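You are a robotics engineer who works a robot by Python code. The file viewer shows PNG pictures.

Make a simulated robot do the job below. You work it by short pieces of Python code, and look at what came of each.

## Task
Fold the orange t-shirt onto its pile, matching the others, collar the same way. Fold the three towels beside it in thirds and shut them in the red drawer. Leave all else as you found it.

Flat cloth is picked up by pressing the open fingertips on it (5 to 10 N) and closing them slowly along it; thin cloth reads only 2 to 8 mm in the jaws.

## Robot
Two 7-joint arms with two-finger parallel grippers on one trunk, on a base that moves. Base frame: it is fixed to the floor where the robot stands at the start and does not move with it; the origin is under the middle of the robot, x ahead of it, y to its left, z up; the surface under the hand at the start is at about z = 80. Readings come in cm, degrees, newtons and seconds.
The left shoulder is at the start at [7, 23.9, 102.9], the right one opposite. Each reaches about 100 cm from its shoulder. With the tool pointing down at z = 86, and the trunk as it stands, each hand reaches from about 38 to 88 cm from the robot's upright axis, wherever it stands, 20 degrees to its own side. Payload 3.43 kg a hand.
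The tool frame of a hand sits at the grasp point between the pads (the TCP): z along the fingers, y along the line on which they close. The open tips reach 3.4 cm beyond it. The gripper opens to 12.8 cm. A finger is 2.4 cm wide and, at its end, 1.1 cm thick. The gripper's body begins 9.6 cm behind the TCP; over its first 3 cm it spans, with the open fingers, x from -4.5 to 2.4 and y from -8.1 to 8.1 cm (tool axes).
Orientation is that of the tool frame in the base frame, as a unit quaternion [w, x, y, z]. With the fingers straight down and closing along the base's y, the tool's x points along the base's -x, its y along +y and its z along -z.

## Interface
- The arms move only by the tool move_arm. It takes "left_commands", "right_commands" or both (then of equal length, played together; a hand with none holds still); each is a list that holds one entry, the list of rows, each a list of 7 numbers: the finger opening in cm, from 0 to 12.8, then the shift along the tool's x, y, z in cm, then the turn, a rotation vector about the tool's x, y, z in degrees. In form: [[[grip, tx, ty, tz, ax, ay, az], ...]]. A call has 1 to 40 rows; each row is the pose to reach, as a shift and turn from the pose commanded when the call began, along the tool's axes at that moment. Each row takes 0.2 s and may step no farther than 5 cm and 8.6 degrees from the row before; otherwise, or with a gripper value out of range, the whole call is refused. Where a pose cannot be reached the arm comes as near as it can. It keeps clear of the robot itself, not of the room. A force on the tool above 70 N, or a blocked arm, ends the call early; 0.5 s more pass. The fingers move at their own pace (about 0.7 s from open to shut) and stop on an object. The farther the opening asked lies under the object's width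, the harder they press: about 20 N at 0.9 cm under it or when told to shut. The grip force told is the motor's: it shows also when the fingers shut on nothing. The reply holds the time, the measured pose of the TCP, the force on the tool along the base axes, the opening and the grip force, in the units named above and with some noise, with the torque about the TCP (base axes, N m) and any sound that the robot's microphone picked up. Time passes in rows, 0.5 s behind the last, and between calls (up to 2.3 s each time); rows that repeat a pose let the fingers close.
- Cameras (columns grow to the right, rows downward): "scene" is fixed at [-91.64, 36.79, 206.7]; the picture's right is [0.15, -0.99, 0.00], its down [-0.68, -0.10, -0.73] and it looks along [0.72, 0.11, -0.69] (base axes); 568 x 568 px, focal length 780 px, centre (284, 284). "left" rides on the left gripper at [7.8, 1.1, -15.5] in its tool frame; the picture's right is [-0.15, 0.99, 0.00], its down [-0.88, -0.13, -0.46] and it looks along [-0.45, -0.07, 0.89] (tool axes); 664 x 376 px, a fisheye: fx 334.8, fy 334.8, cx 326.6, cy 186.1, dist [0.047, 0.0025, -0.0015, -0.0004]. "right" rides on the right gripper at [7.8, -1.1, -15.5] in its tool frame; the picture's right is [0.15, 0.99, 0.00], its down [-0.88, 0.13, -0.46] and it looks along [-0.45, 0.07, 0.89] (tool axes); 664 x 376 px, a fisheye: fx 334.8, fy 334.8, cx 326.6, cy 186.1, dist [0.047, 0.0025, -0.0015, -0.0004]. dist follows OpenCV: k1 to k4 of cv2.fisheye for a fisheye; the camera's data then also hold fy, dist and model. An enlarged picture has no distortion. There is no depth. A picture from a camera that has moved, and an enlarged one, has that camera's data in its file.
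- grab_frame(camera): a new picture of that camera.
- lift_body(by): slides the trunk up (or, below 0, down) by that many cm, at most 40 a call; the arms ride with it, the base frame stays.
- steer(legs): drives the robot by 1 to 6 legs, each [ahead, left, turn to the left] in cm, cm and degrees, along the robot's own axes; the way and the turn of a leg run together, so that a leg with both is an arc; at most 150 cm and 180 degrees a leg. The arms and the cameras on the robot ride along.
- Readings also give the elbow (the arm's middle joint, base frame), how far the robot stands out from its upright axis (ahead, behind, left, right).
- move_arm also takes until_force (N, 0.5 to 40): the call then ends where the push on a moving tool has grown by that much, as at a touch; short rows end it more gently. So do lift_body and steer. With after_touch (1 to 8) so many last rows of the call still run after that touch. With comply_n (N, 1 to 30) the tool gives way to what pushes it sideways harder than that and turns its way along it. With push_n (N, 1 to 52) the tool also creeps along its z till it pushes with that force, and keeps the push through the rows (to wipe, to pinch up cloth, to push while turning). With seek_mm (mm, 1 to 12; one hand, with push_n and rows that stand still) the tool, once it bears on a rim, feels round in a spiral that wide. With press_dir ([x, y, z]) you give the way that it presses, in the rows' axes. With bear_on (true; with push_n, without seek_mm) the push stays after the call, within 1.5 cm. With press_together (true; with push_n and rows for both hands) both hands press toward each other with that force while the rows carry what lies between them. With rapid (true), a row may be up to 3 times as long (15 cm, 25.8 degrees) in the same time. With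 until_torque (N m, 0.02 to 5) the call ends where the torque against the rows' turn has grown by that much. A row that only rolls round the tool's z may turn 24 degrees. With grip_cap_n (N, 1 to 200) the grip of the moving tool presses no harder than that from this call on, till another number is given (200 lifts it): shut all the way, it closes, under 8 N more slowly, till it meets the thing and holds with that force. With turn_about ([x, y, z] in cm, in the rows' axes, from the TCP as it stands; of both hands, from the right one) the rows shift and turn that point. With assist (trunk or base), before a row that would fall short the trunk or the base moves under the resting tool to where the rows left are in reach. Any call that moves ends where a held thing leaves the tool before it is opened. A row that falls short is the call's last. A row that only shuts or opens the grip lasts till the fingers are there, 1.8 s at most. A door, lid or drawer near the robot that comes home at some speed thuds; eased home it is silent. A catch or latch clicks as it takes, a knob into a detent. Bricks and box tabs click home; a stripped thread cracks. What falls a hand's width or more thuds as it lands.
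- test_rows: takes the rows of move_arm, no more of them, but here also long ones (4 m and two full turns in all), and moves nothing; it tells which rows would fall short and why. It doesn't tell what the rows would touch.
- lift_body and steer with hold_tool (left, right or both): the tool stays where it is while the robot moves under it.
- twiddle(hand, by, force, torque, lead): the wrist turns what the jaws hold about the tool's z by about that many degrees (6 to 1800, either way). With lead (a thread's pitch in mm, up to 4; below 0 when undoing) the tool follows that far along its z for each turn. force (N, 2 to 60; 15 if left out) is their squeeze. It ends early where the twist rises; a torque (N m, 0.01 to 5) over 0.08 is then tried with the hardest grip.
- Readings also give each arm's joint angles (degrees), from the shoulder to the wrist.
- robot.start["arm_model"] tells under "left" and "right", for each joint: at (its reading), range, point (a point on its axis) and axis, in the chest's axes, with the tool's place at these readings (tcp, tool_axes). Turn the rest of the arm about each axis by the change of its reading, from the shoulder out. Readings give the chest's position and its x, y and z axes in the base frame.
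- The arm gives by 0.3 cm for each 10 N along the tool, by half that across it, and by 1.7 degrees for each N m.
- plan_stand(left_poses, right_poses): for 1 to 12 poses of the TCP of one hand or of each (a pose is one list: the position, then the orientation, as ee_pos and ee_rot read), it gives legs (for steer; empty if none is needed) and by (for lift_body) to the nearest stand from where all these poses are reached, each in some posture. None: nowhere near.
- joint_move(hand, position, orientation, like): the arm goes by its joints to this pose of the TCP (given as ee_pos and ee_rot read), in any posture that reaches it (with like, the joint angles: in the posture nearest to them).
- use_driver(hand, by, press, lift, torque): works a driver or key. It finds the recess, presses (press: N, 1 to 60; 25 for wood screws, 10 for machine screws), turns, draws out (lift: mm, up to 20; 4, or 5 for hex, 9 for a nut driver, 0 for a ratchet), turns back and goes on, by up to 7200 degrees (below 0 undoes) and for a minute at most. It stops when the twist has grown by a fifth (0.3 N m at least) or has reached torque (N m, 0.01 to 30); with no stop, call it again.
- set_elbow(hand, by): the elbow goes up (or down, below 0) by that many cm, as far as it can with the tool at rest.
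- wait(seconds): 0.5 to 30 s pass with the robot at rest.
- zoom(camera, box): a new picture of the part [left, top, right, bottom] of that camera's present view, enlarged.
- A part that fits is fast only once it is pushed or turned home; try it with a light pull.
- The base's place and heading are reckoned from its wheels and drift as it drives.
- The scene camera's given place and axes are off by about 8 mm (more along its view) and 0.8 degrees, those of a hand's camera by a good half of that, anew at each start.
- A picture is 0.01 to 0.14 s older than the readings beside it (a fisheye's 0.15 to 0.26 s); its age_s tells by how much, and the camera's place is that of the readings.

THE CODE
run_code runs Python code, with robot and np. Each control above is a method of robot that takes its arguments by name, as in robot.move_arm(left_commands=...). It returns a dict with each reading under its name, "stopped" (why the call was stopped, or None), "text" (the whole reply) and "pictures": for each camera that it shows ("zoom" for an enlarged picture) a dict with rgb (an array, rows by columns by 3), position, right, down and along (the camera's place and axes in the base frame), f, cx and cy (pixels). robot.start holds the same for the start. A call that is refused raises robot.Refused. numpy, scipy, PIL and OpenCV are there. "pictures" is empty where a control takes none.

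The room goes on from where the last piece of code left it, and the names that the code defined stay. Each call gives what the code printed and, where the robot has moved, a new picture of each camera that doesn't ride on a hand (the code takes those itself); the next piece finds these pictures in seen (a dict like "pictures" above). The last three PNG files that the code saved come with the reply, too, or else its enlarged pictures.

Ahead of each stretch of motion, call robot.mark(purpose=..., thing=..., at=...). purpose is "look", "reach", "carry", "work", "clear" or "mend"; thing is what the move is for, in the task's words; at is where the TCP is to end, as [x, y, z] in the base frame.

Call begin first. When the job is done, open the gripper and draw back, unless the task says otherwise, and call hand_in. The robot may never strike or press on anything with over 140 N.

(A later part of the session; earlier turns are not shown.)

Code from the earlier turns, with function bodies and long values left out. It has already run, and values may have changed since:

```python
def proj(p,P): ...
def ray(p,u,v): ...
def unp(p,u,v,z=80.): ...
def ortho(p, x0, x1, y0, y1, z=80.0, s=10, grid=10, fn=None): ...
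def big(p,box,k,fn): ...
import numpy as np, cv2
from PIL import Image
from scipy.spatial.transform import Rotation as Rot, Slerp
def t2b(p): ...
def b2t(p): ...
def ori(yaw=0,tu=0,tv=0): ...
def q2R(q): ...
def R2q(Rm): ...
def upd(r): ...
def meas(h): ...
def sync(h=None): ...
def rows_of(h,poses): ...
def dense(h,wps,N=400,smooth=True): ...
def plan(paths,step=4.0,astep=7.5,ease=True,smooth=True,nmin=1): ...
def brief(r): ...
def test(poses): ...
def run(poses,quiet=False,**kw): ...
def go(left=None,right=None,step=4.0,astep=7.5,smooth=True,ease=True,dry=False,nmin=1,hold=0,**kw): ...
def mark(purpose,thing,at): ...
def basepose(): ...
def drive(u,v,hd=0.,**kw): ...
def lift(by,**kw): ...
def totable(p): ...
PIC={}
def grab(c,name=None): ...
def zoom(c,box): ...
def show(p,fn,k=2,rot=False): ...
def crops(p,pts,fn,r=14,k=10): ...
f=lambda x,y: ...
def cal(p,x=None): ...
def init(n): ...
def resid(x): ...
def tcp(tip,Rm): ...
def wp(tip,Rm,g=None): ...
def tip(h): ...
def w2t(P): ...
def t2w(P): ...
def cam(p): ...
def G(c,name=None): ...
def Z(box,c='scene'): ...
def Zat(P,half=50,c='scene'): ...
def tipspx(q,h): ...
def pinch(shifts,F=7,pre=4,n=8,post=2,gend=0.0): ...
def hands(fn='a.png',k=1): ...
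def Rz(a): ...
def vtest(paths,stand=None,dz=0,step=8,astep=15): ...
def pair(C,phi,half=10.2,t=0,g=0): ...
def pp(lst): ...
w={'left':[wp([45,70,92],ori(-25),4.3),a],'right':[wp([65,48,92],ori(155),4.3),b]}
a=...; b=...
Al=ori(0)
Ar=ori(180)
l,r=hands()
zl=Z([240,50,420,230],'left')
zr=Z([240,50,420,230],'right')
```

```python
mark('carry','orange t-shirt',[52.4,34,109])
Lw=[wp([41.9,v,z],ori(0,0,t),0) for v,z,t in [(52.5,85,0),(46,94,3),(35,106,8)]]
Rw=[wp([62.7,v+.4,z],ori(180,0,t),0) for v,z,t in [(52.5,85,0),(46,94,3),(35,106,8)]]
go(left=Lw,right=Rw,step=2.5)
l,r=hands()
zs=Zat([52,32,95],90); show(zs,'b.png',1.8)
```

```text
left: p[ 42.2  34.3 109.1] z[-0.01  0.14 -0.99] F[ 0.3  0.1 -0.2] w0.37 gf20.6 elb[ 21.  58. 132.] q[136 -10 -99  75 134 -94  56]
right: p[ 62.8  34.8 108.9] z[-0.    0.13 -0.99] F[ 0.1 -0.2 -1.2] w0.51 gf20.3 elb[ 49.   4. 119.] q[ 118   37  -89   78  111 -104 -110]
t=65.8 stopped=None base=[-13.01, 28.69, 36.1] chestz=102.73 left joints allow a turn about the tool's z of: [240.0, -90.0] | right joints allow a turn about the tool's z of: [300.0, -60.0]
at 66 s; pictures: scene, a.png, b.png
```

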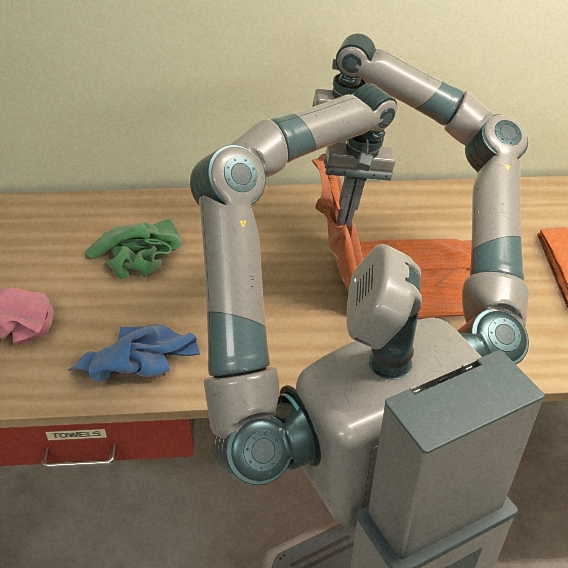

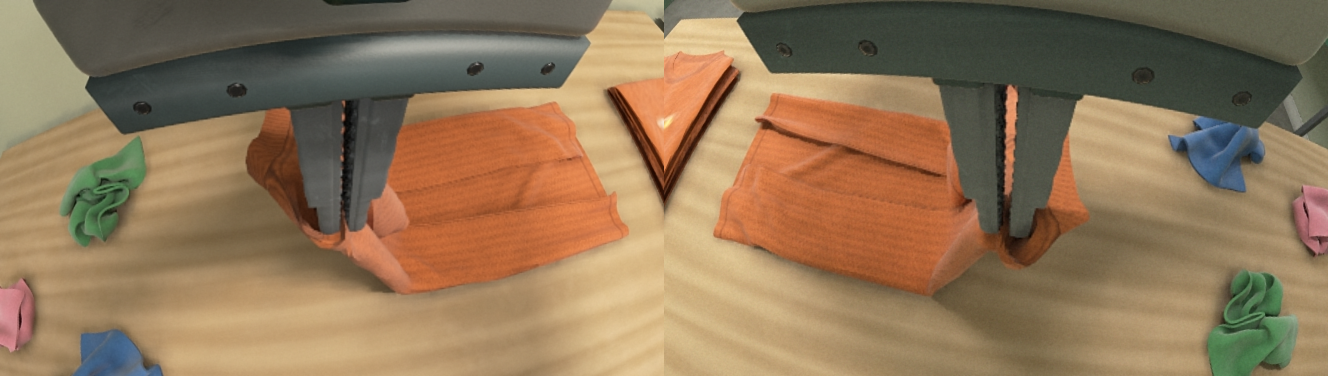

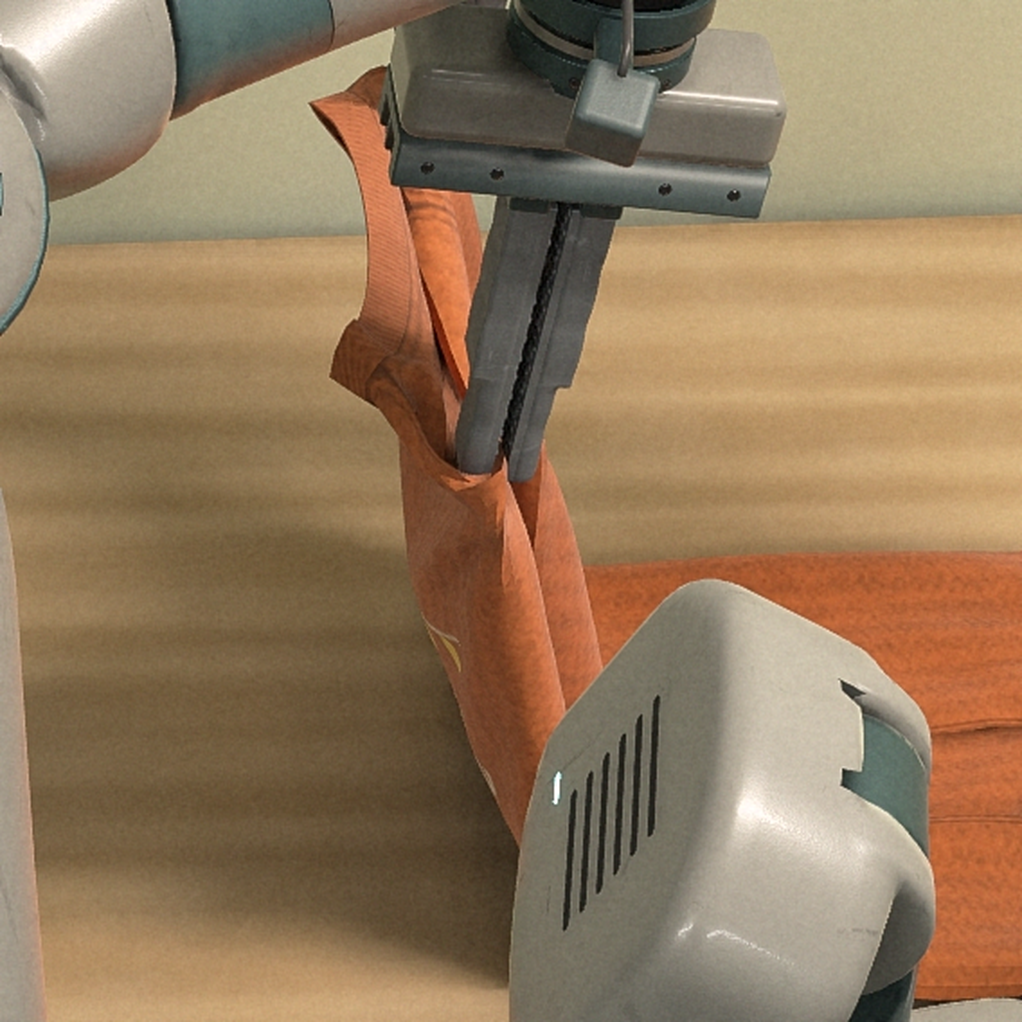

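```python
mark('carry','orange t-shirt',[52.4,34,150])
lift(40)
print(tip('left'),tip('right'))
l,r=hands()
zs=Zat([52,32,110],130); show(zs,'b.png',1.8)
```

```text
left: p[ 42.2  34.3 148.9] z[-0.01  0.14 -0.99] F[ 0.6  0.2 -0.7] w0.37 gf19.8 elb[ 21.  58. 172.] q[ 136  -10 -100   76  134  -93   56]
right: p[ 62.9  34.8 148.9] z[-0.    0.13 -0.99] F[-0.2 -0.7 -1.4] w0.51 gf20.7 elb[ 49.   4. 159.] q[ 117   38  -89   79  111 -104 -110]
t=71.6 stopped=None base=[-13.01, 28.69, 36.1] chestz=142.77 
[ 42.17459328  34.80171807 145.5622404 ] [ 62.86434251  35.28580099 145.50993439]
at 72 s; pictures: scene, a.png, b.png
```

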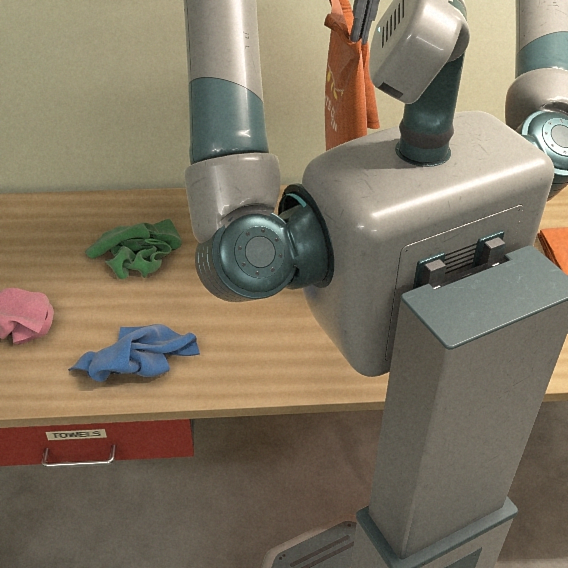

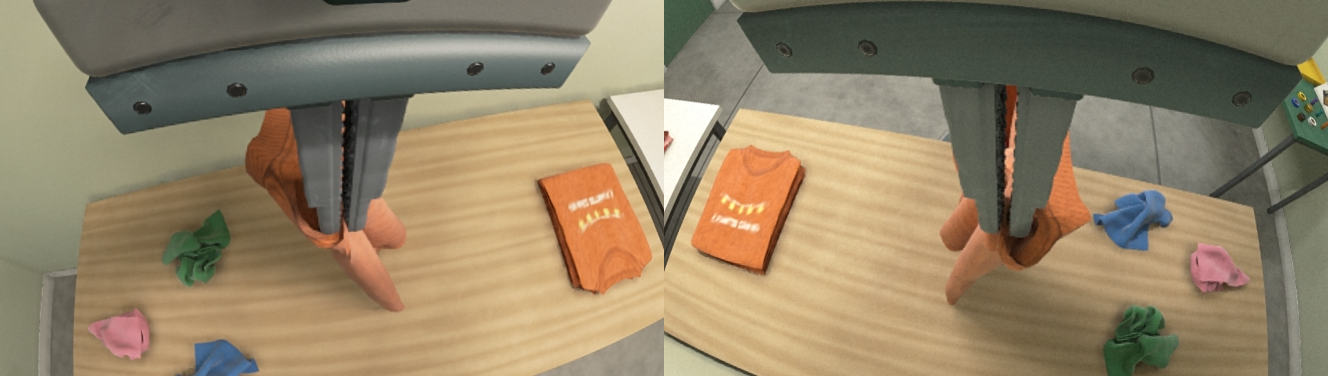

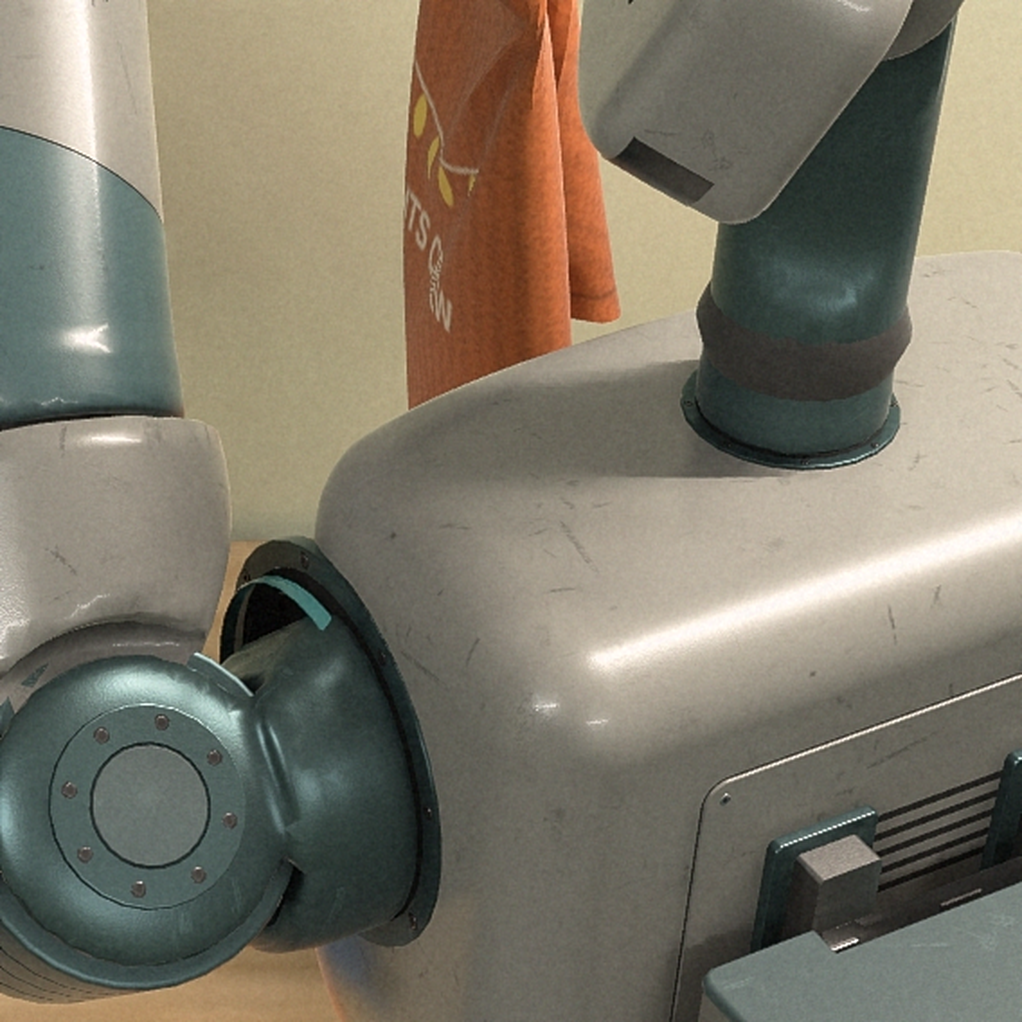

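```python
PIC['hiL']=l; PIC['hiR']=r
zl=Z([220,40,380,200],'left'); zr=Z([290,50,450,210],'right')
Image.fromarray(np.hstack([zl['rgb'][::-1,::-1],zr['rgb'][::-1,::-1]])).save('b.png')
a=ortho(l,5,100,-75,145,z=80.5,s=6); b=ortho(r,5,100,-75,145,z=80.5,s=6)
Image.fromarray(np.vstack([a,b])).save('c.png')
```

```text
at 74 s; pictures: b.png, c.png
```

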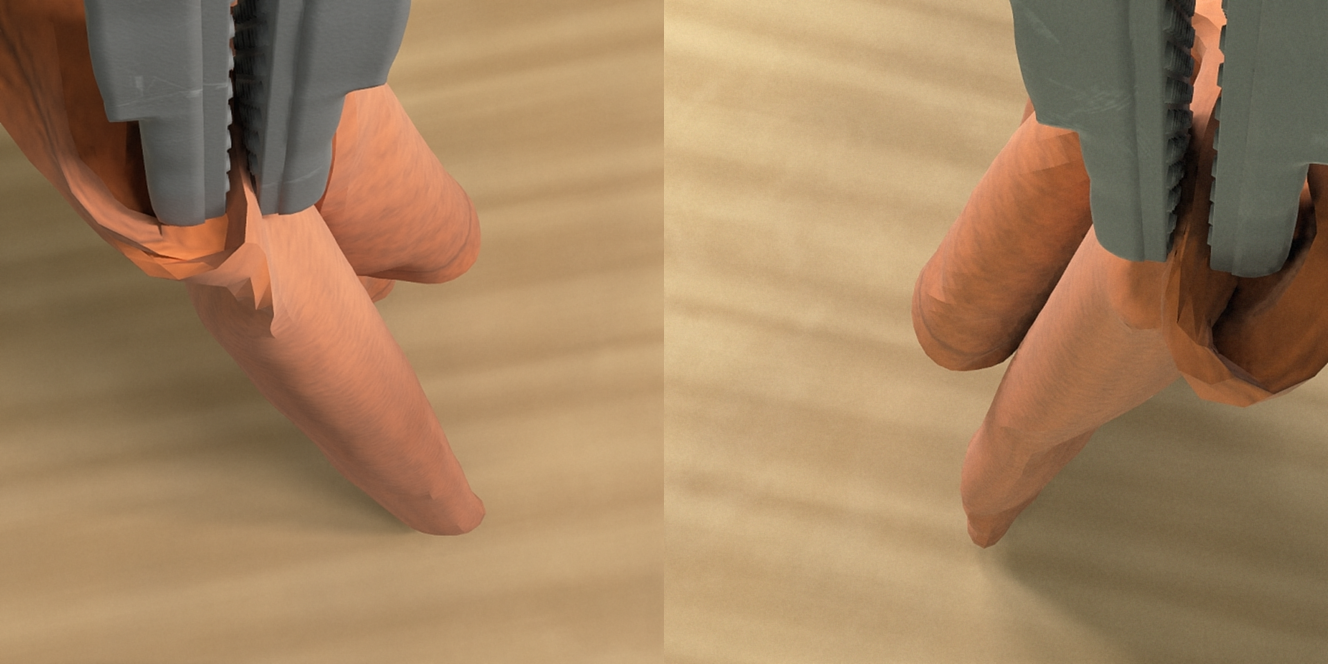

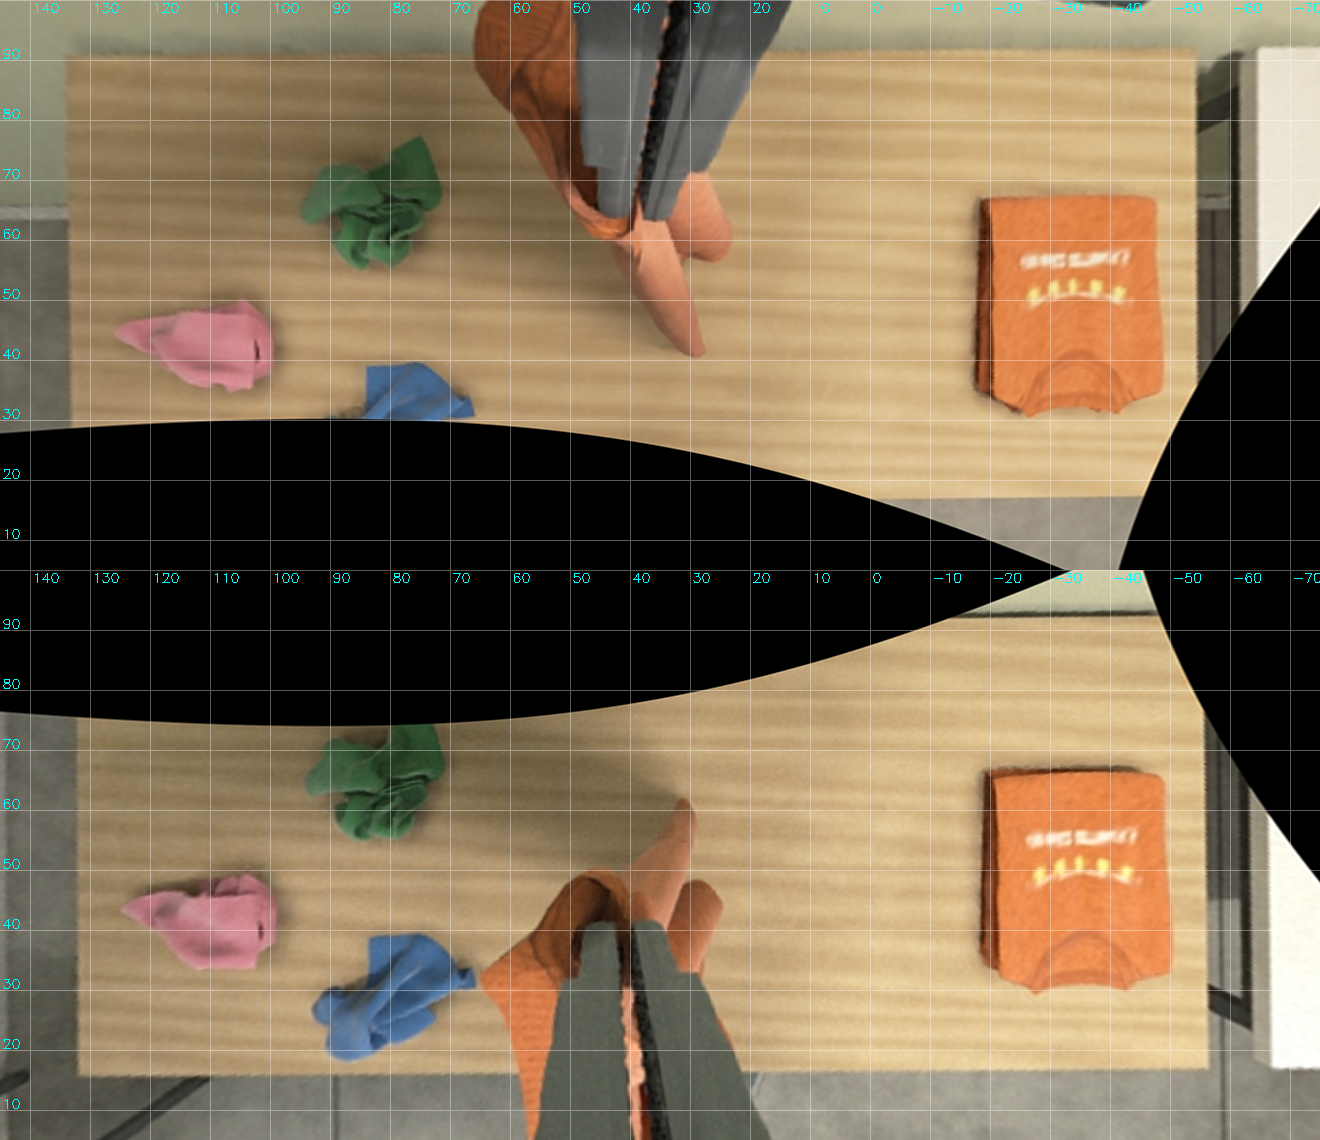

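```python
mark('carry','orange t-shirt to its pile',[27,-33,148])
drive(-11,-19,0)
print(tip('left'),tip('right'))
w=pp([pair([36,-38,146],35,half=10.35,t=9),pair([26,-33,145.5],0,half=10.35,t=10)])
r=go(**w,step=3,astep=6,dry=True)
if 'every row' in r['text']:
    go(**w,step=3,astep=6)
    l,r=hands()
    a=ortho(l,10,80,-65,0,z=83,s=10,grid=5); b=ortho(r,10,80,-65,0,z=83,s=10,grid=5)
    Image.fromarray(np.hstack([a,b])).save('c.png')
```

```text
left: p[ 34.9 -34.9 149.1] z[ 0.05  0.13 -0.99] F[ 0.8 -0.3 -0.6] w0.37 gf20.5 elb[ 25.  -5. 172.] q[ 136  -10 -100   76  134  -93   56]
right: p[ 53.9 -43.1 149. ] z[ 0.06  0.12 -0.99] F[-1.9  0.2 -1.5] w0.51 gf20.0 elb[ 28. -66. 160.] q[ 118   37  -89   79  111 -104 -110]
t=77.6 stopped=None base=[-7.6, -19.94, 11.5] chestz=142.77 
base(table) [-11.4 -18.    0. ]
[ 35.1009236  -34.48147229 145.72343662] [ 54.11607121 -42.65330329 145.61913906]
12 rows: every row is in reach
left: p[ 25.4 -23.  148.8] z[ 0.17  0.   -0.98] F[ 0.1 -0.6 -1. ] w0.35 gf20.0 elb[ 27.  10. 172.] q[132  11 -82 114 124 -90  15]
right: p[ 25.3 -43.6 148.8] z[ 0.17 -0.   -0.99] F[-0.2  0.5 -0.5] w0.46 gf20.0 elb[ 13. -75. 164.] q[141  54 -91 131 129 -98 -11]
t=81.3 stopped=None base=[-7.59, -19.97, 11.5] chestz=142.73 left joints allow a turn about the tool's z of: [200.0, -190.0] | right joints allow a turn about the tool's z of: [190.0, -170.0]
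at 81 s; pictures: scene, a.png, c.png
```

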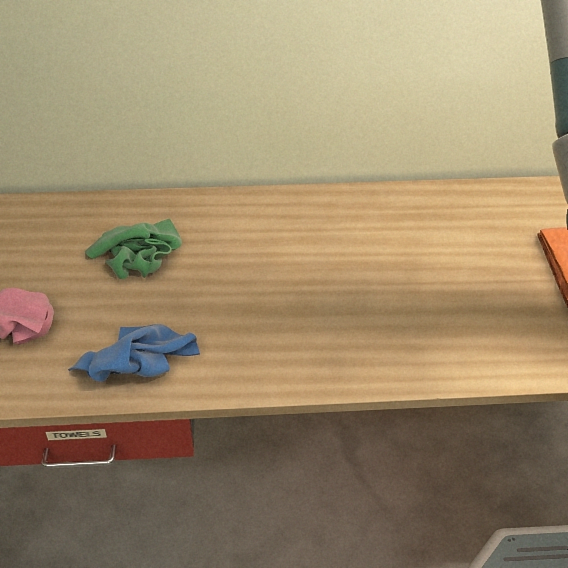

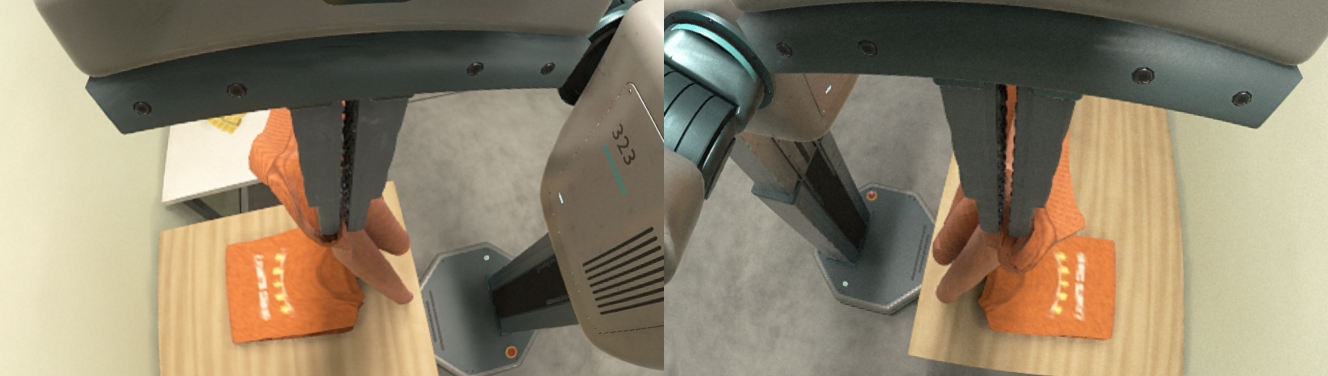

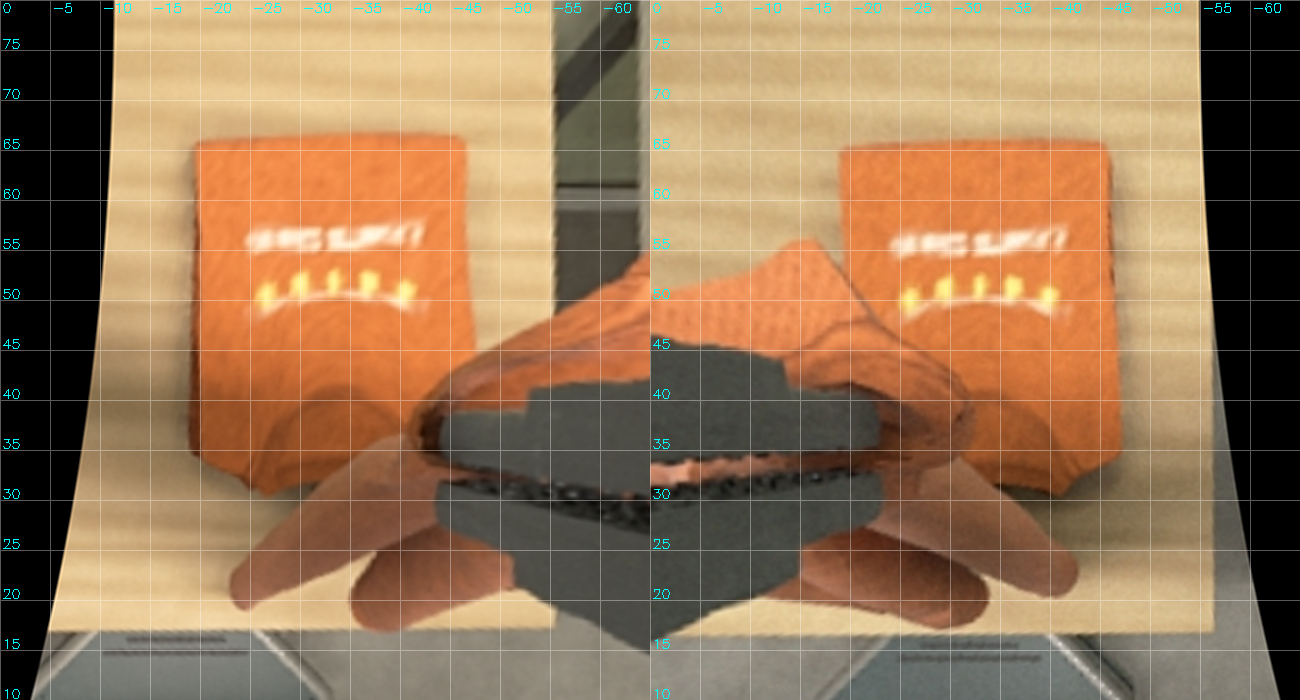

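```python
mark('carry','orange t-shirt onto its pile',[50,-33,133])
H=10.35
w=pp([pair([30,-33.3,144.7],0,H,10),pair([35,-33.3,142.5],0,H,10),pair([42,-33.2,138],0,H,10),pair([51,-33.1,130],0,H,10)])
go(**w,step=2.2)
l,r=hands()
a=ortho(l,15,75,-60,-5,z=83.5,s=12,grid=5); b=ortho(r,15,75,-60,-5,z=83.5,s=12,grid=5)
Image.fromarray(np.hstack([a,b])).save('c.png')
```

```text
left: p[ 50.4 -23.  133.3] z[ 0.17  0.   -0.98] F[-0.2 -0.7 -0.5] w0.37 gf20.3 elb[ 36.   9. 158.] q[111  10 -98  90 101 -84 -11]
right: p[ 50.3 -43.8 133.3] z[ 0.18 -0.   -0.98] F[-0.2  0.  -0.6] w0.46 gf19.9 elb[ 25. -71. 156.] q[ 115   46 -103  107   99  -85  -31]
t=85.7 stopped=None base=[-7.59, -19.97, 11.5] chestz=142.87 left joints allow a turn about the tool's z of: [160.0, -210.0] | right joints allow a turn about the tool's z of: [210.0, -140.0]
at 86 s; pictures: scene, a.png, c.png
```

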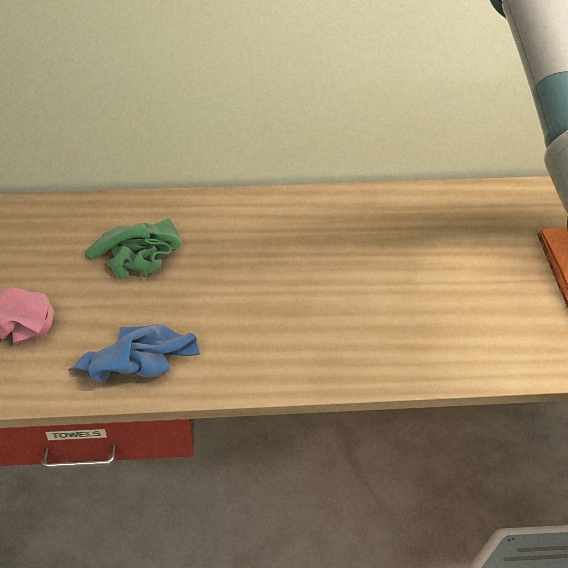

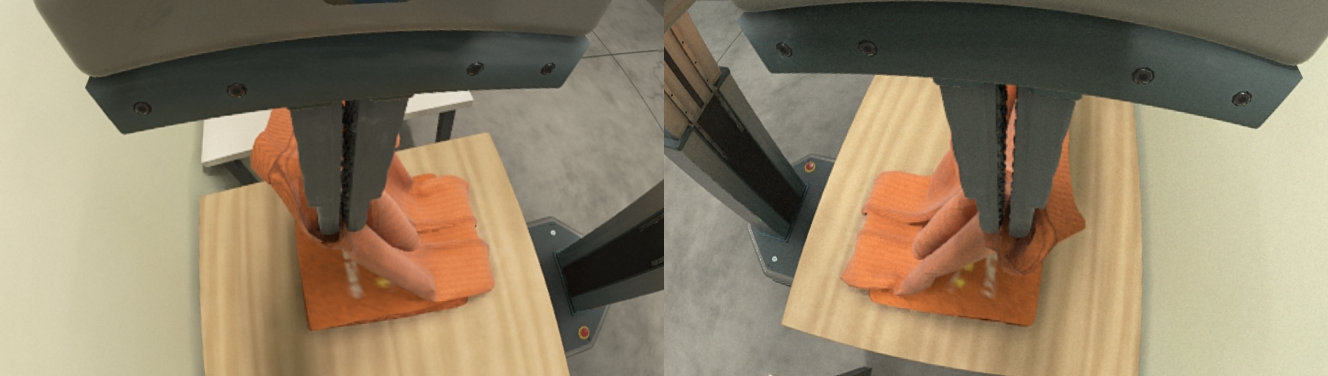

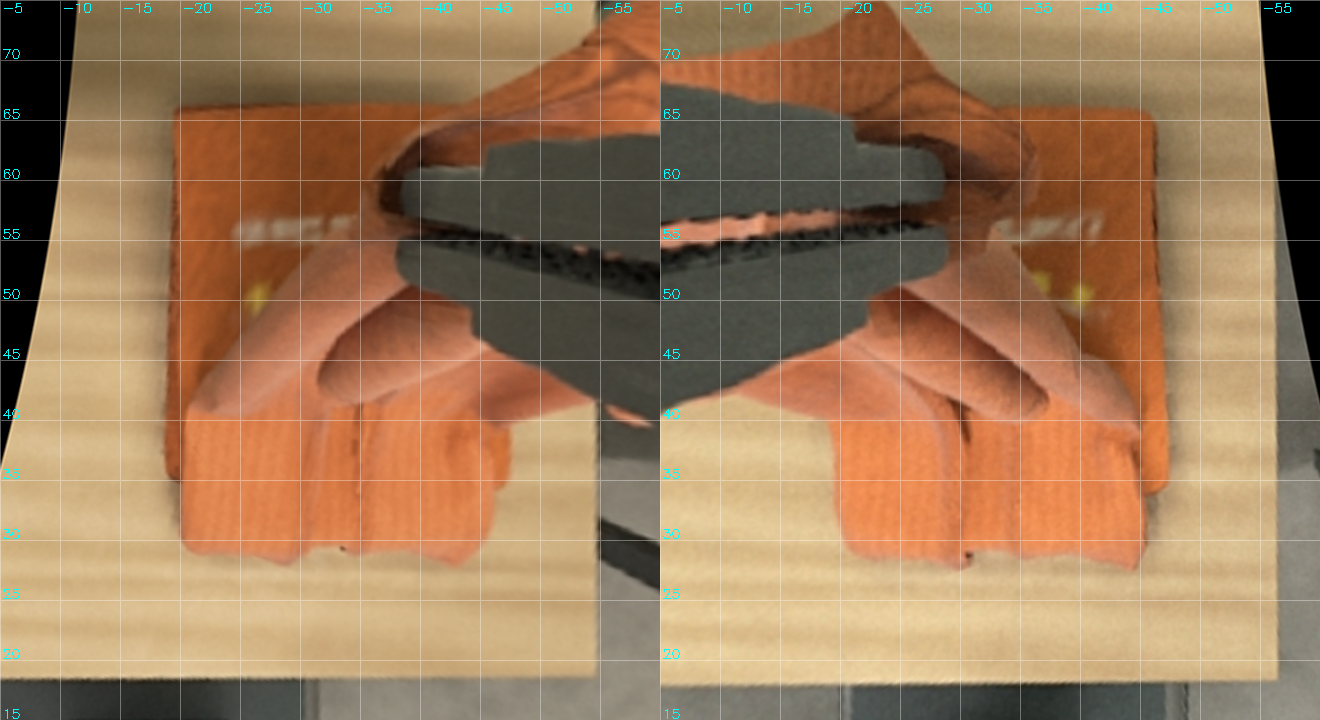

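```python
z0=Z([130,40,290,200],'left')
w=pp([pair([55,-33.1,130.5],0,H,11),pair([59,-33.0,130.5],0,H,12)])
go(**w,step=1.6)
l,r=hands()
a=ortho(l,15,75,-60,-5,z=83.5,s=12,grid=5); b=ortho(r,15,75,-60,-5,z=83.5,s=12,grid=5)
Image.fromarray(np.hstack([a,b])).save('c.png')
z1=Z([110,40,270,200],'left')
Image.fromarray(np.hstack([z0['rgb'][::-1,::-1],z1['rgb'][::-1,::-1]])).save('b.png')
```

```text
left: p[ 58.3 -22.9 133.8] z[ 0.21  0.   -0.98] F[-0.4 -0.4 -1.1] w0.37 gf20.1 elb[ 36.   7. 157.] q[109   6 -99  74  99 -84 -23]
right: p[ 58.2 -43.7 133.7] z[ 0.21  0.   -0.98] F[-0.2  0.  -1. ] w0.46 gf20.2 elb[ 29. -67. 155.] q[ 112   40 -102   92   97  -84  -39]
t=87.8 stopped=None base=[-7.59, -19.97, 11.5] chestz=142.79 left joints allow a turn about the tool's z of: [140.0, -200.0] | right joints allow a turn about the tool's z of: [210.0, -130.0]
at 89 s; pictures: scene, a.png, c.png, b.png
```

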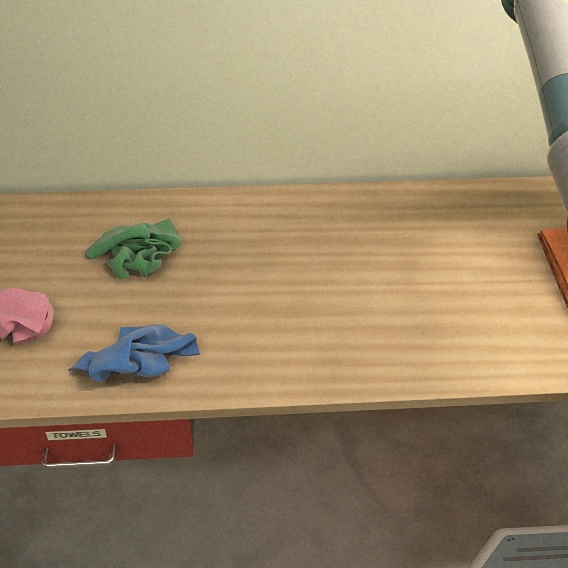

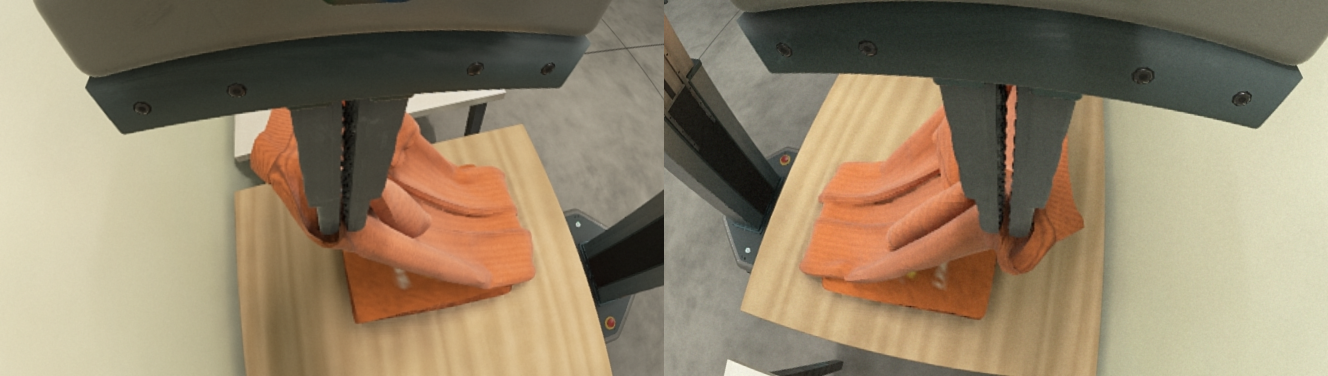

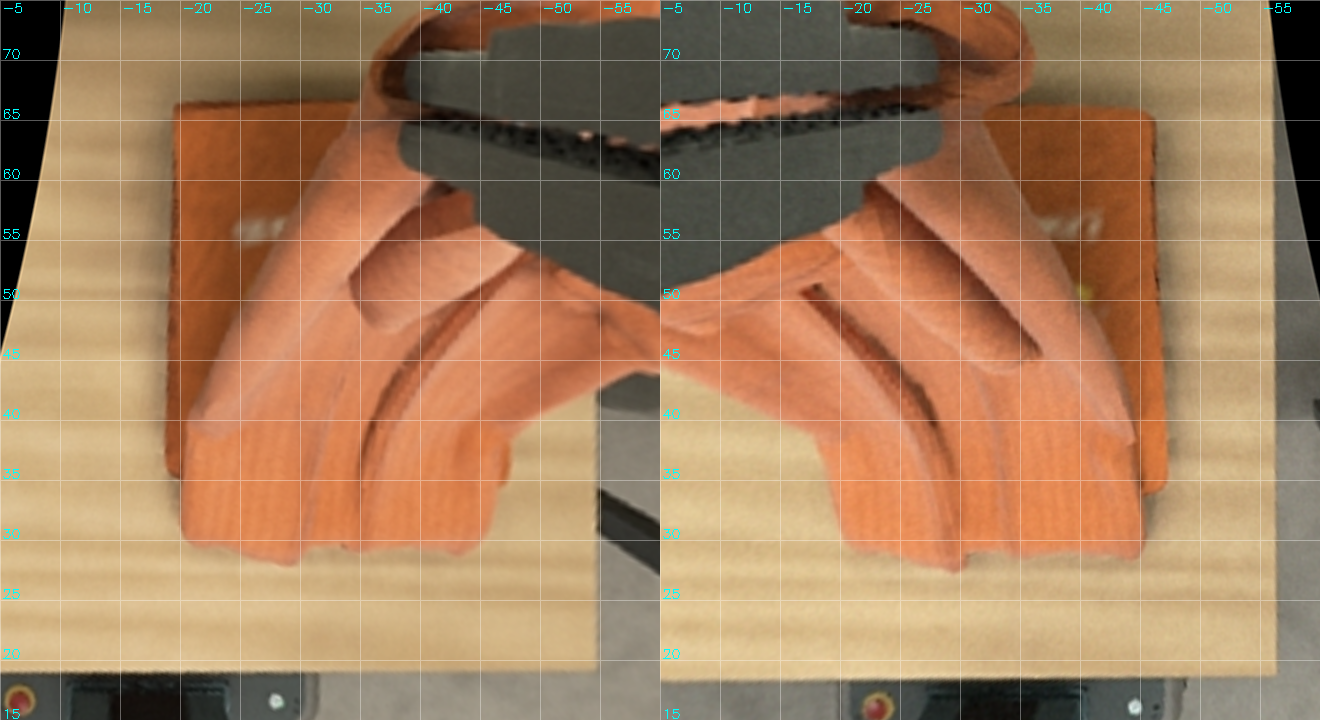

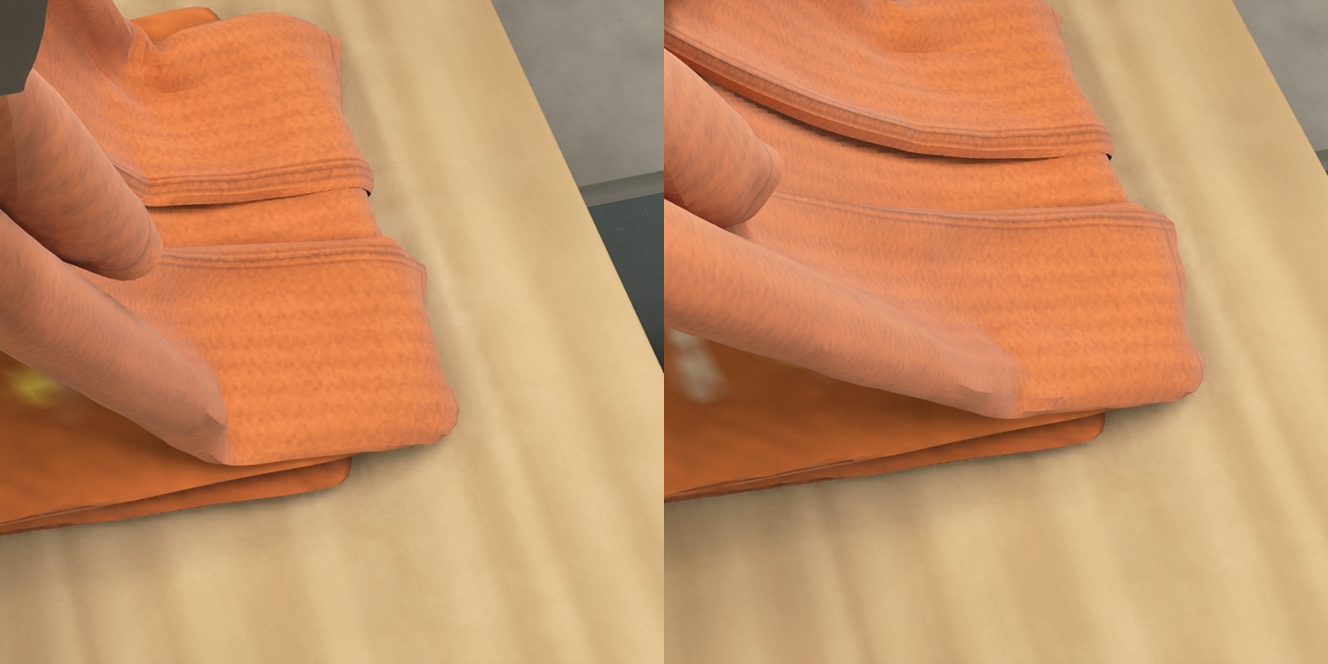

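```python
w=pp([pair([63,-33.0,130.3],0,H,16),pair([67,-33.0,129.5],0,H,20)])
go(**w,step=1.6,astep=3)
l,r=hands()
a=ortho(l,15,75,-60,-5,z=83.5,s=12,grid=5); b=ortho(r,15,75,-60,-5,z=83.5,s=12,grid=5)
Image.fromarray(np.hstack([a,b])).save('c.png')
z0=Zat([36,-31,84],70,'left'); z1=Zat([36,-35,84],70,'right')
Image.fromarray(np.hstack([z0['rgb'][::-1,::-1],z1['rgb'][::-1,::-1]])).save('b.png')
```

```text
left: p[ 65.8 -22.9 132.7] z[ 0.34  0.   -0.94] F[-0.4 -0.2 -1.2] w0.35 gf20.5 elb[ 37.   5. 155.] q[ 106    3 -100   64   91  -79  -29]
right: p[ 65.7 -43.7 132.7] z[ 0.34 -0.   -0.94] F[-0.7  0.  -0.9] w0.46 gf20.3 elb[ 31. -65. 154.] q[ 108   36 -102   82   90  -77  -44]
t=90.5 stopped=None base=[-7.59, -19.97, 11.5] chestz=142.87 left joints allow a turn about the tool's z of: [140.0, -200.0] | right joints allow a turn about the tool's z of: [210.0, -120.0]
at 91 s; pictures: scene, a.png, c.png, b.png
```

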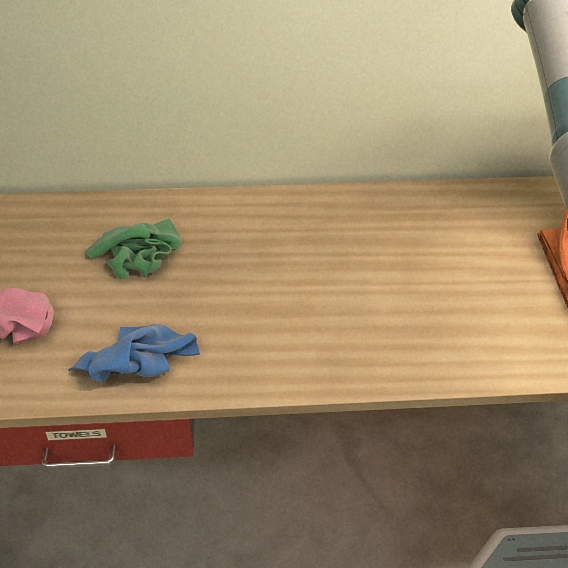

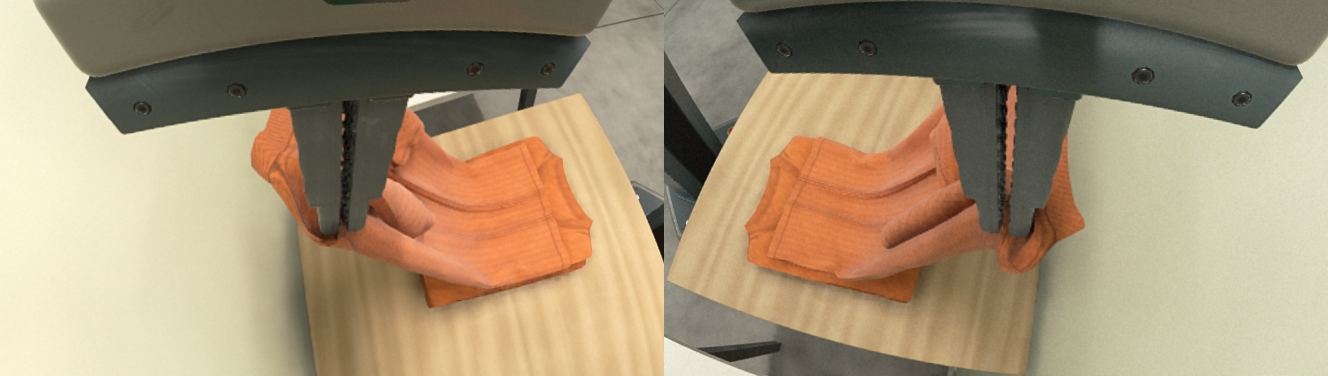

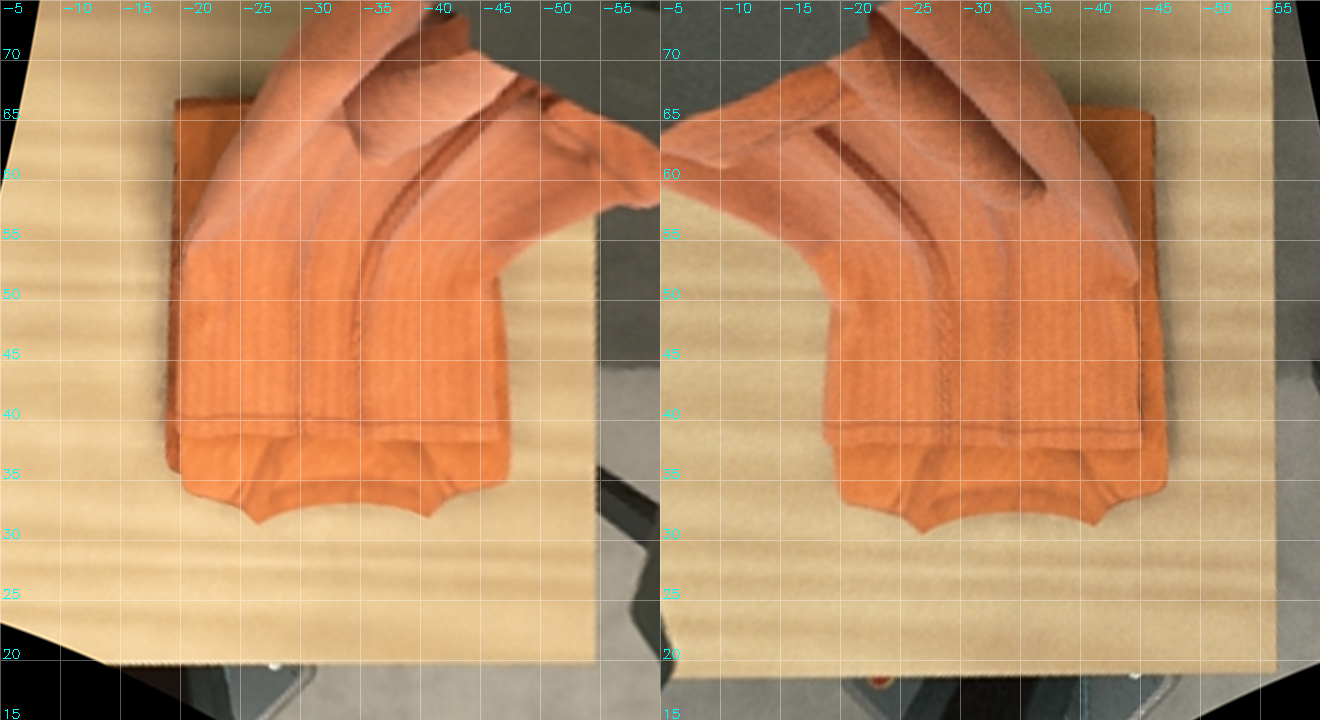

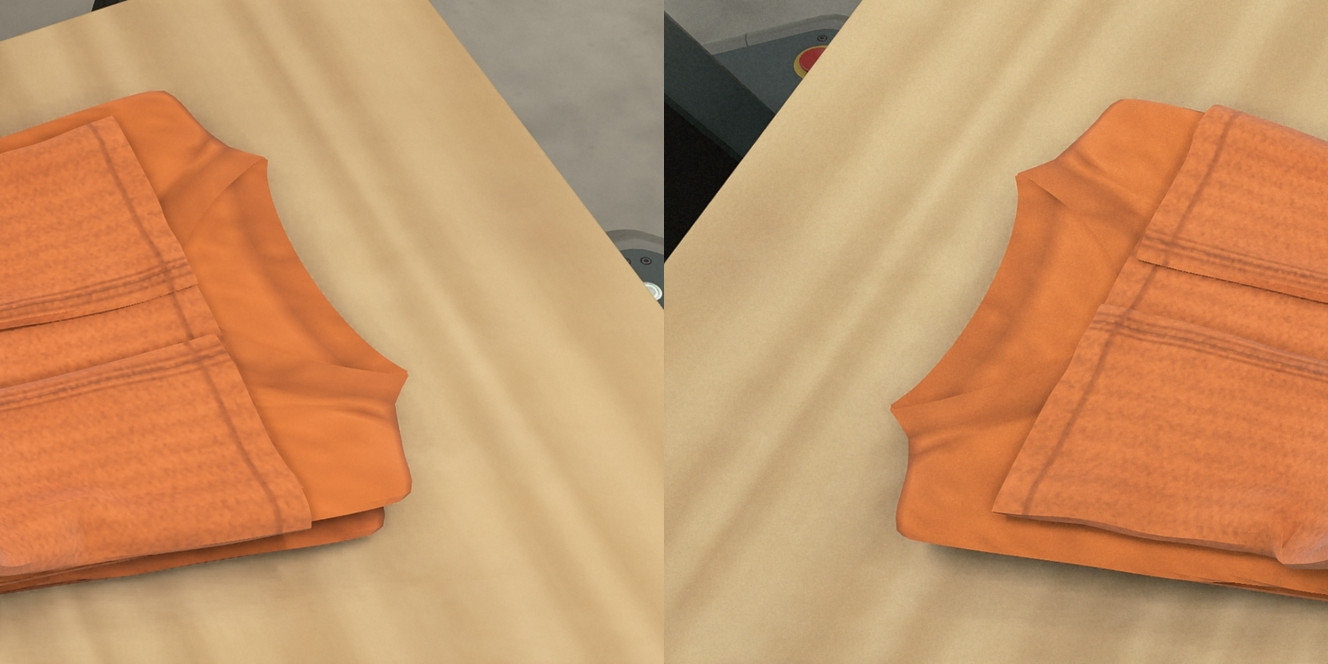

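```python
mark('mend','orange t-shirt: set the hem 4 cm nearer',[39,-33,149])
w=pp([pair([55,-33.2,134],0,H,15),pair([45,-33.4,141.5],0,H,11),pair([40,-33.5,145.3],0,H,10)])
go(**w,step=2.5)
l,r=hands()
a=ortho(l,15,75,-60,-5,z=84.5,s=12,grid=5); b=ortho(r,15,75,-60,-5,z=84.5,s=12,grid=5)
Image.fromarray(np.hstack([a,b])).save('c.png')
z0=Zat([36,-28,84],60,'left'); z1=Zat([36,-38,84],60,'right')
Image.fromarray(np.hstack([z0['rgb'][::-1,::-1],z1['rgb'][::-1,::-1]])).save('b.png')
```

```text
left: p[ 39.3 -23.5 148.6] z[ 0.17  0.   -0.98] F[ 0.3 -0.5 -0.8] w0.35 gf19.6 elb[ 30.  10. 168.] q[126  10 -88  96 115 -94  -3]
right: p[ 39.3 -44.1 148.6] z[ 0.17  0.   -0.98] F[-0.1 -0.1 -0.9] w0.46 gf20.3 elb[ 19. -73. 163.] q[132  49 -96 113 116 -98 -25]
t=95.6 stopped=None base=[-7.59, -19.97, 11.5] chestz=142.78 left joints allow a turn about the tool's z of: [170.0, -210.0] | right joints allow a turn about the tool's z of: [220.0, -150.0]
at 97 s; pictures: scene, a.png, c.png, b.png
```

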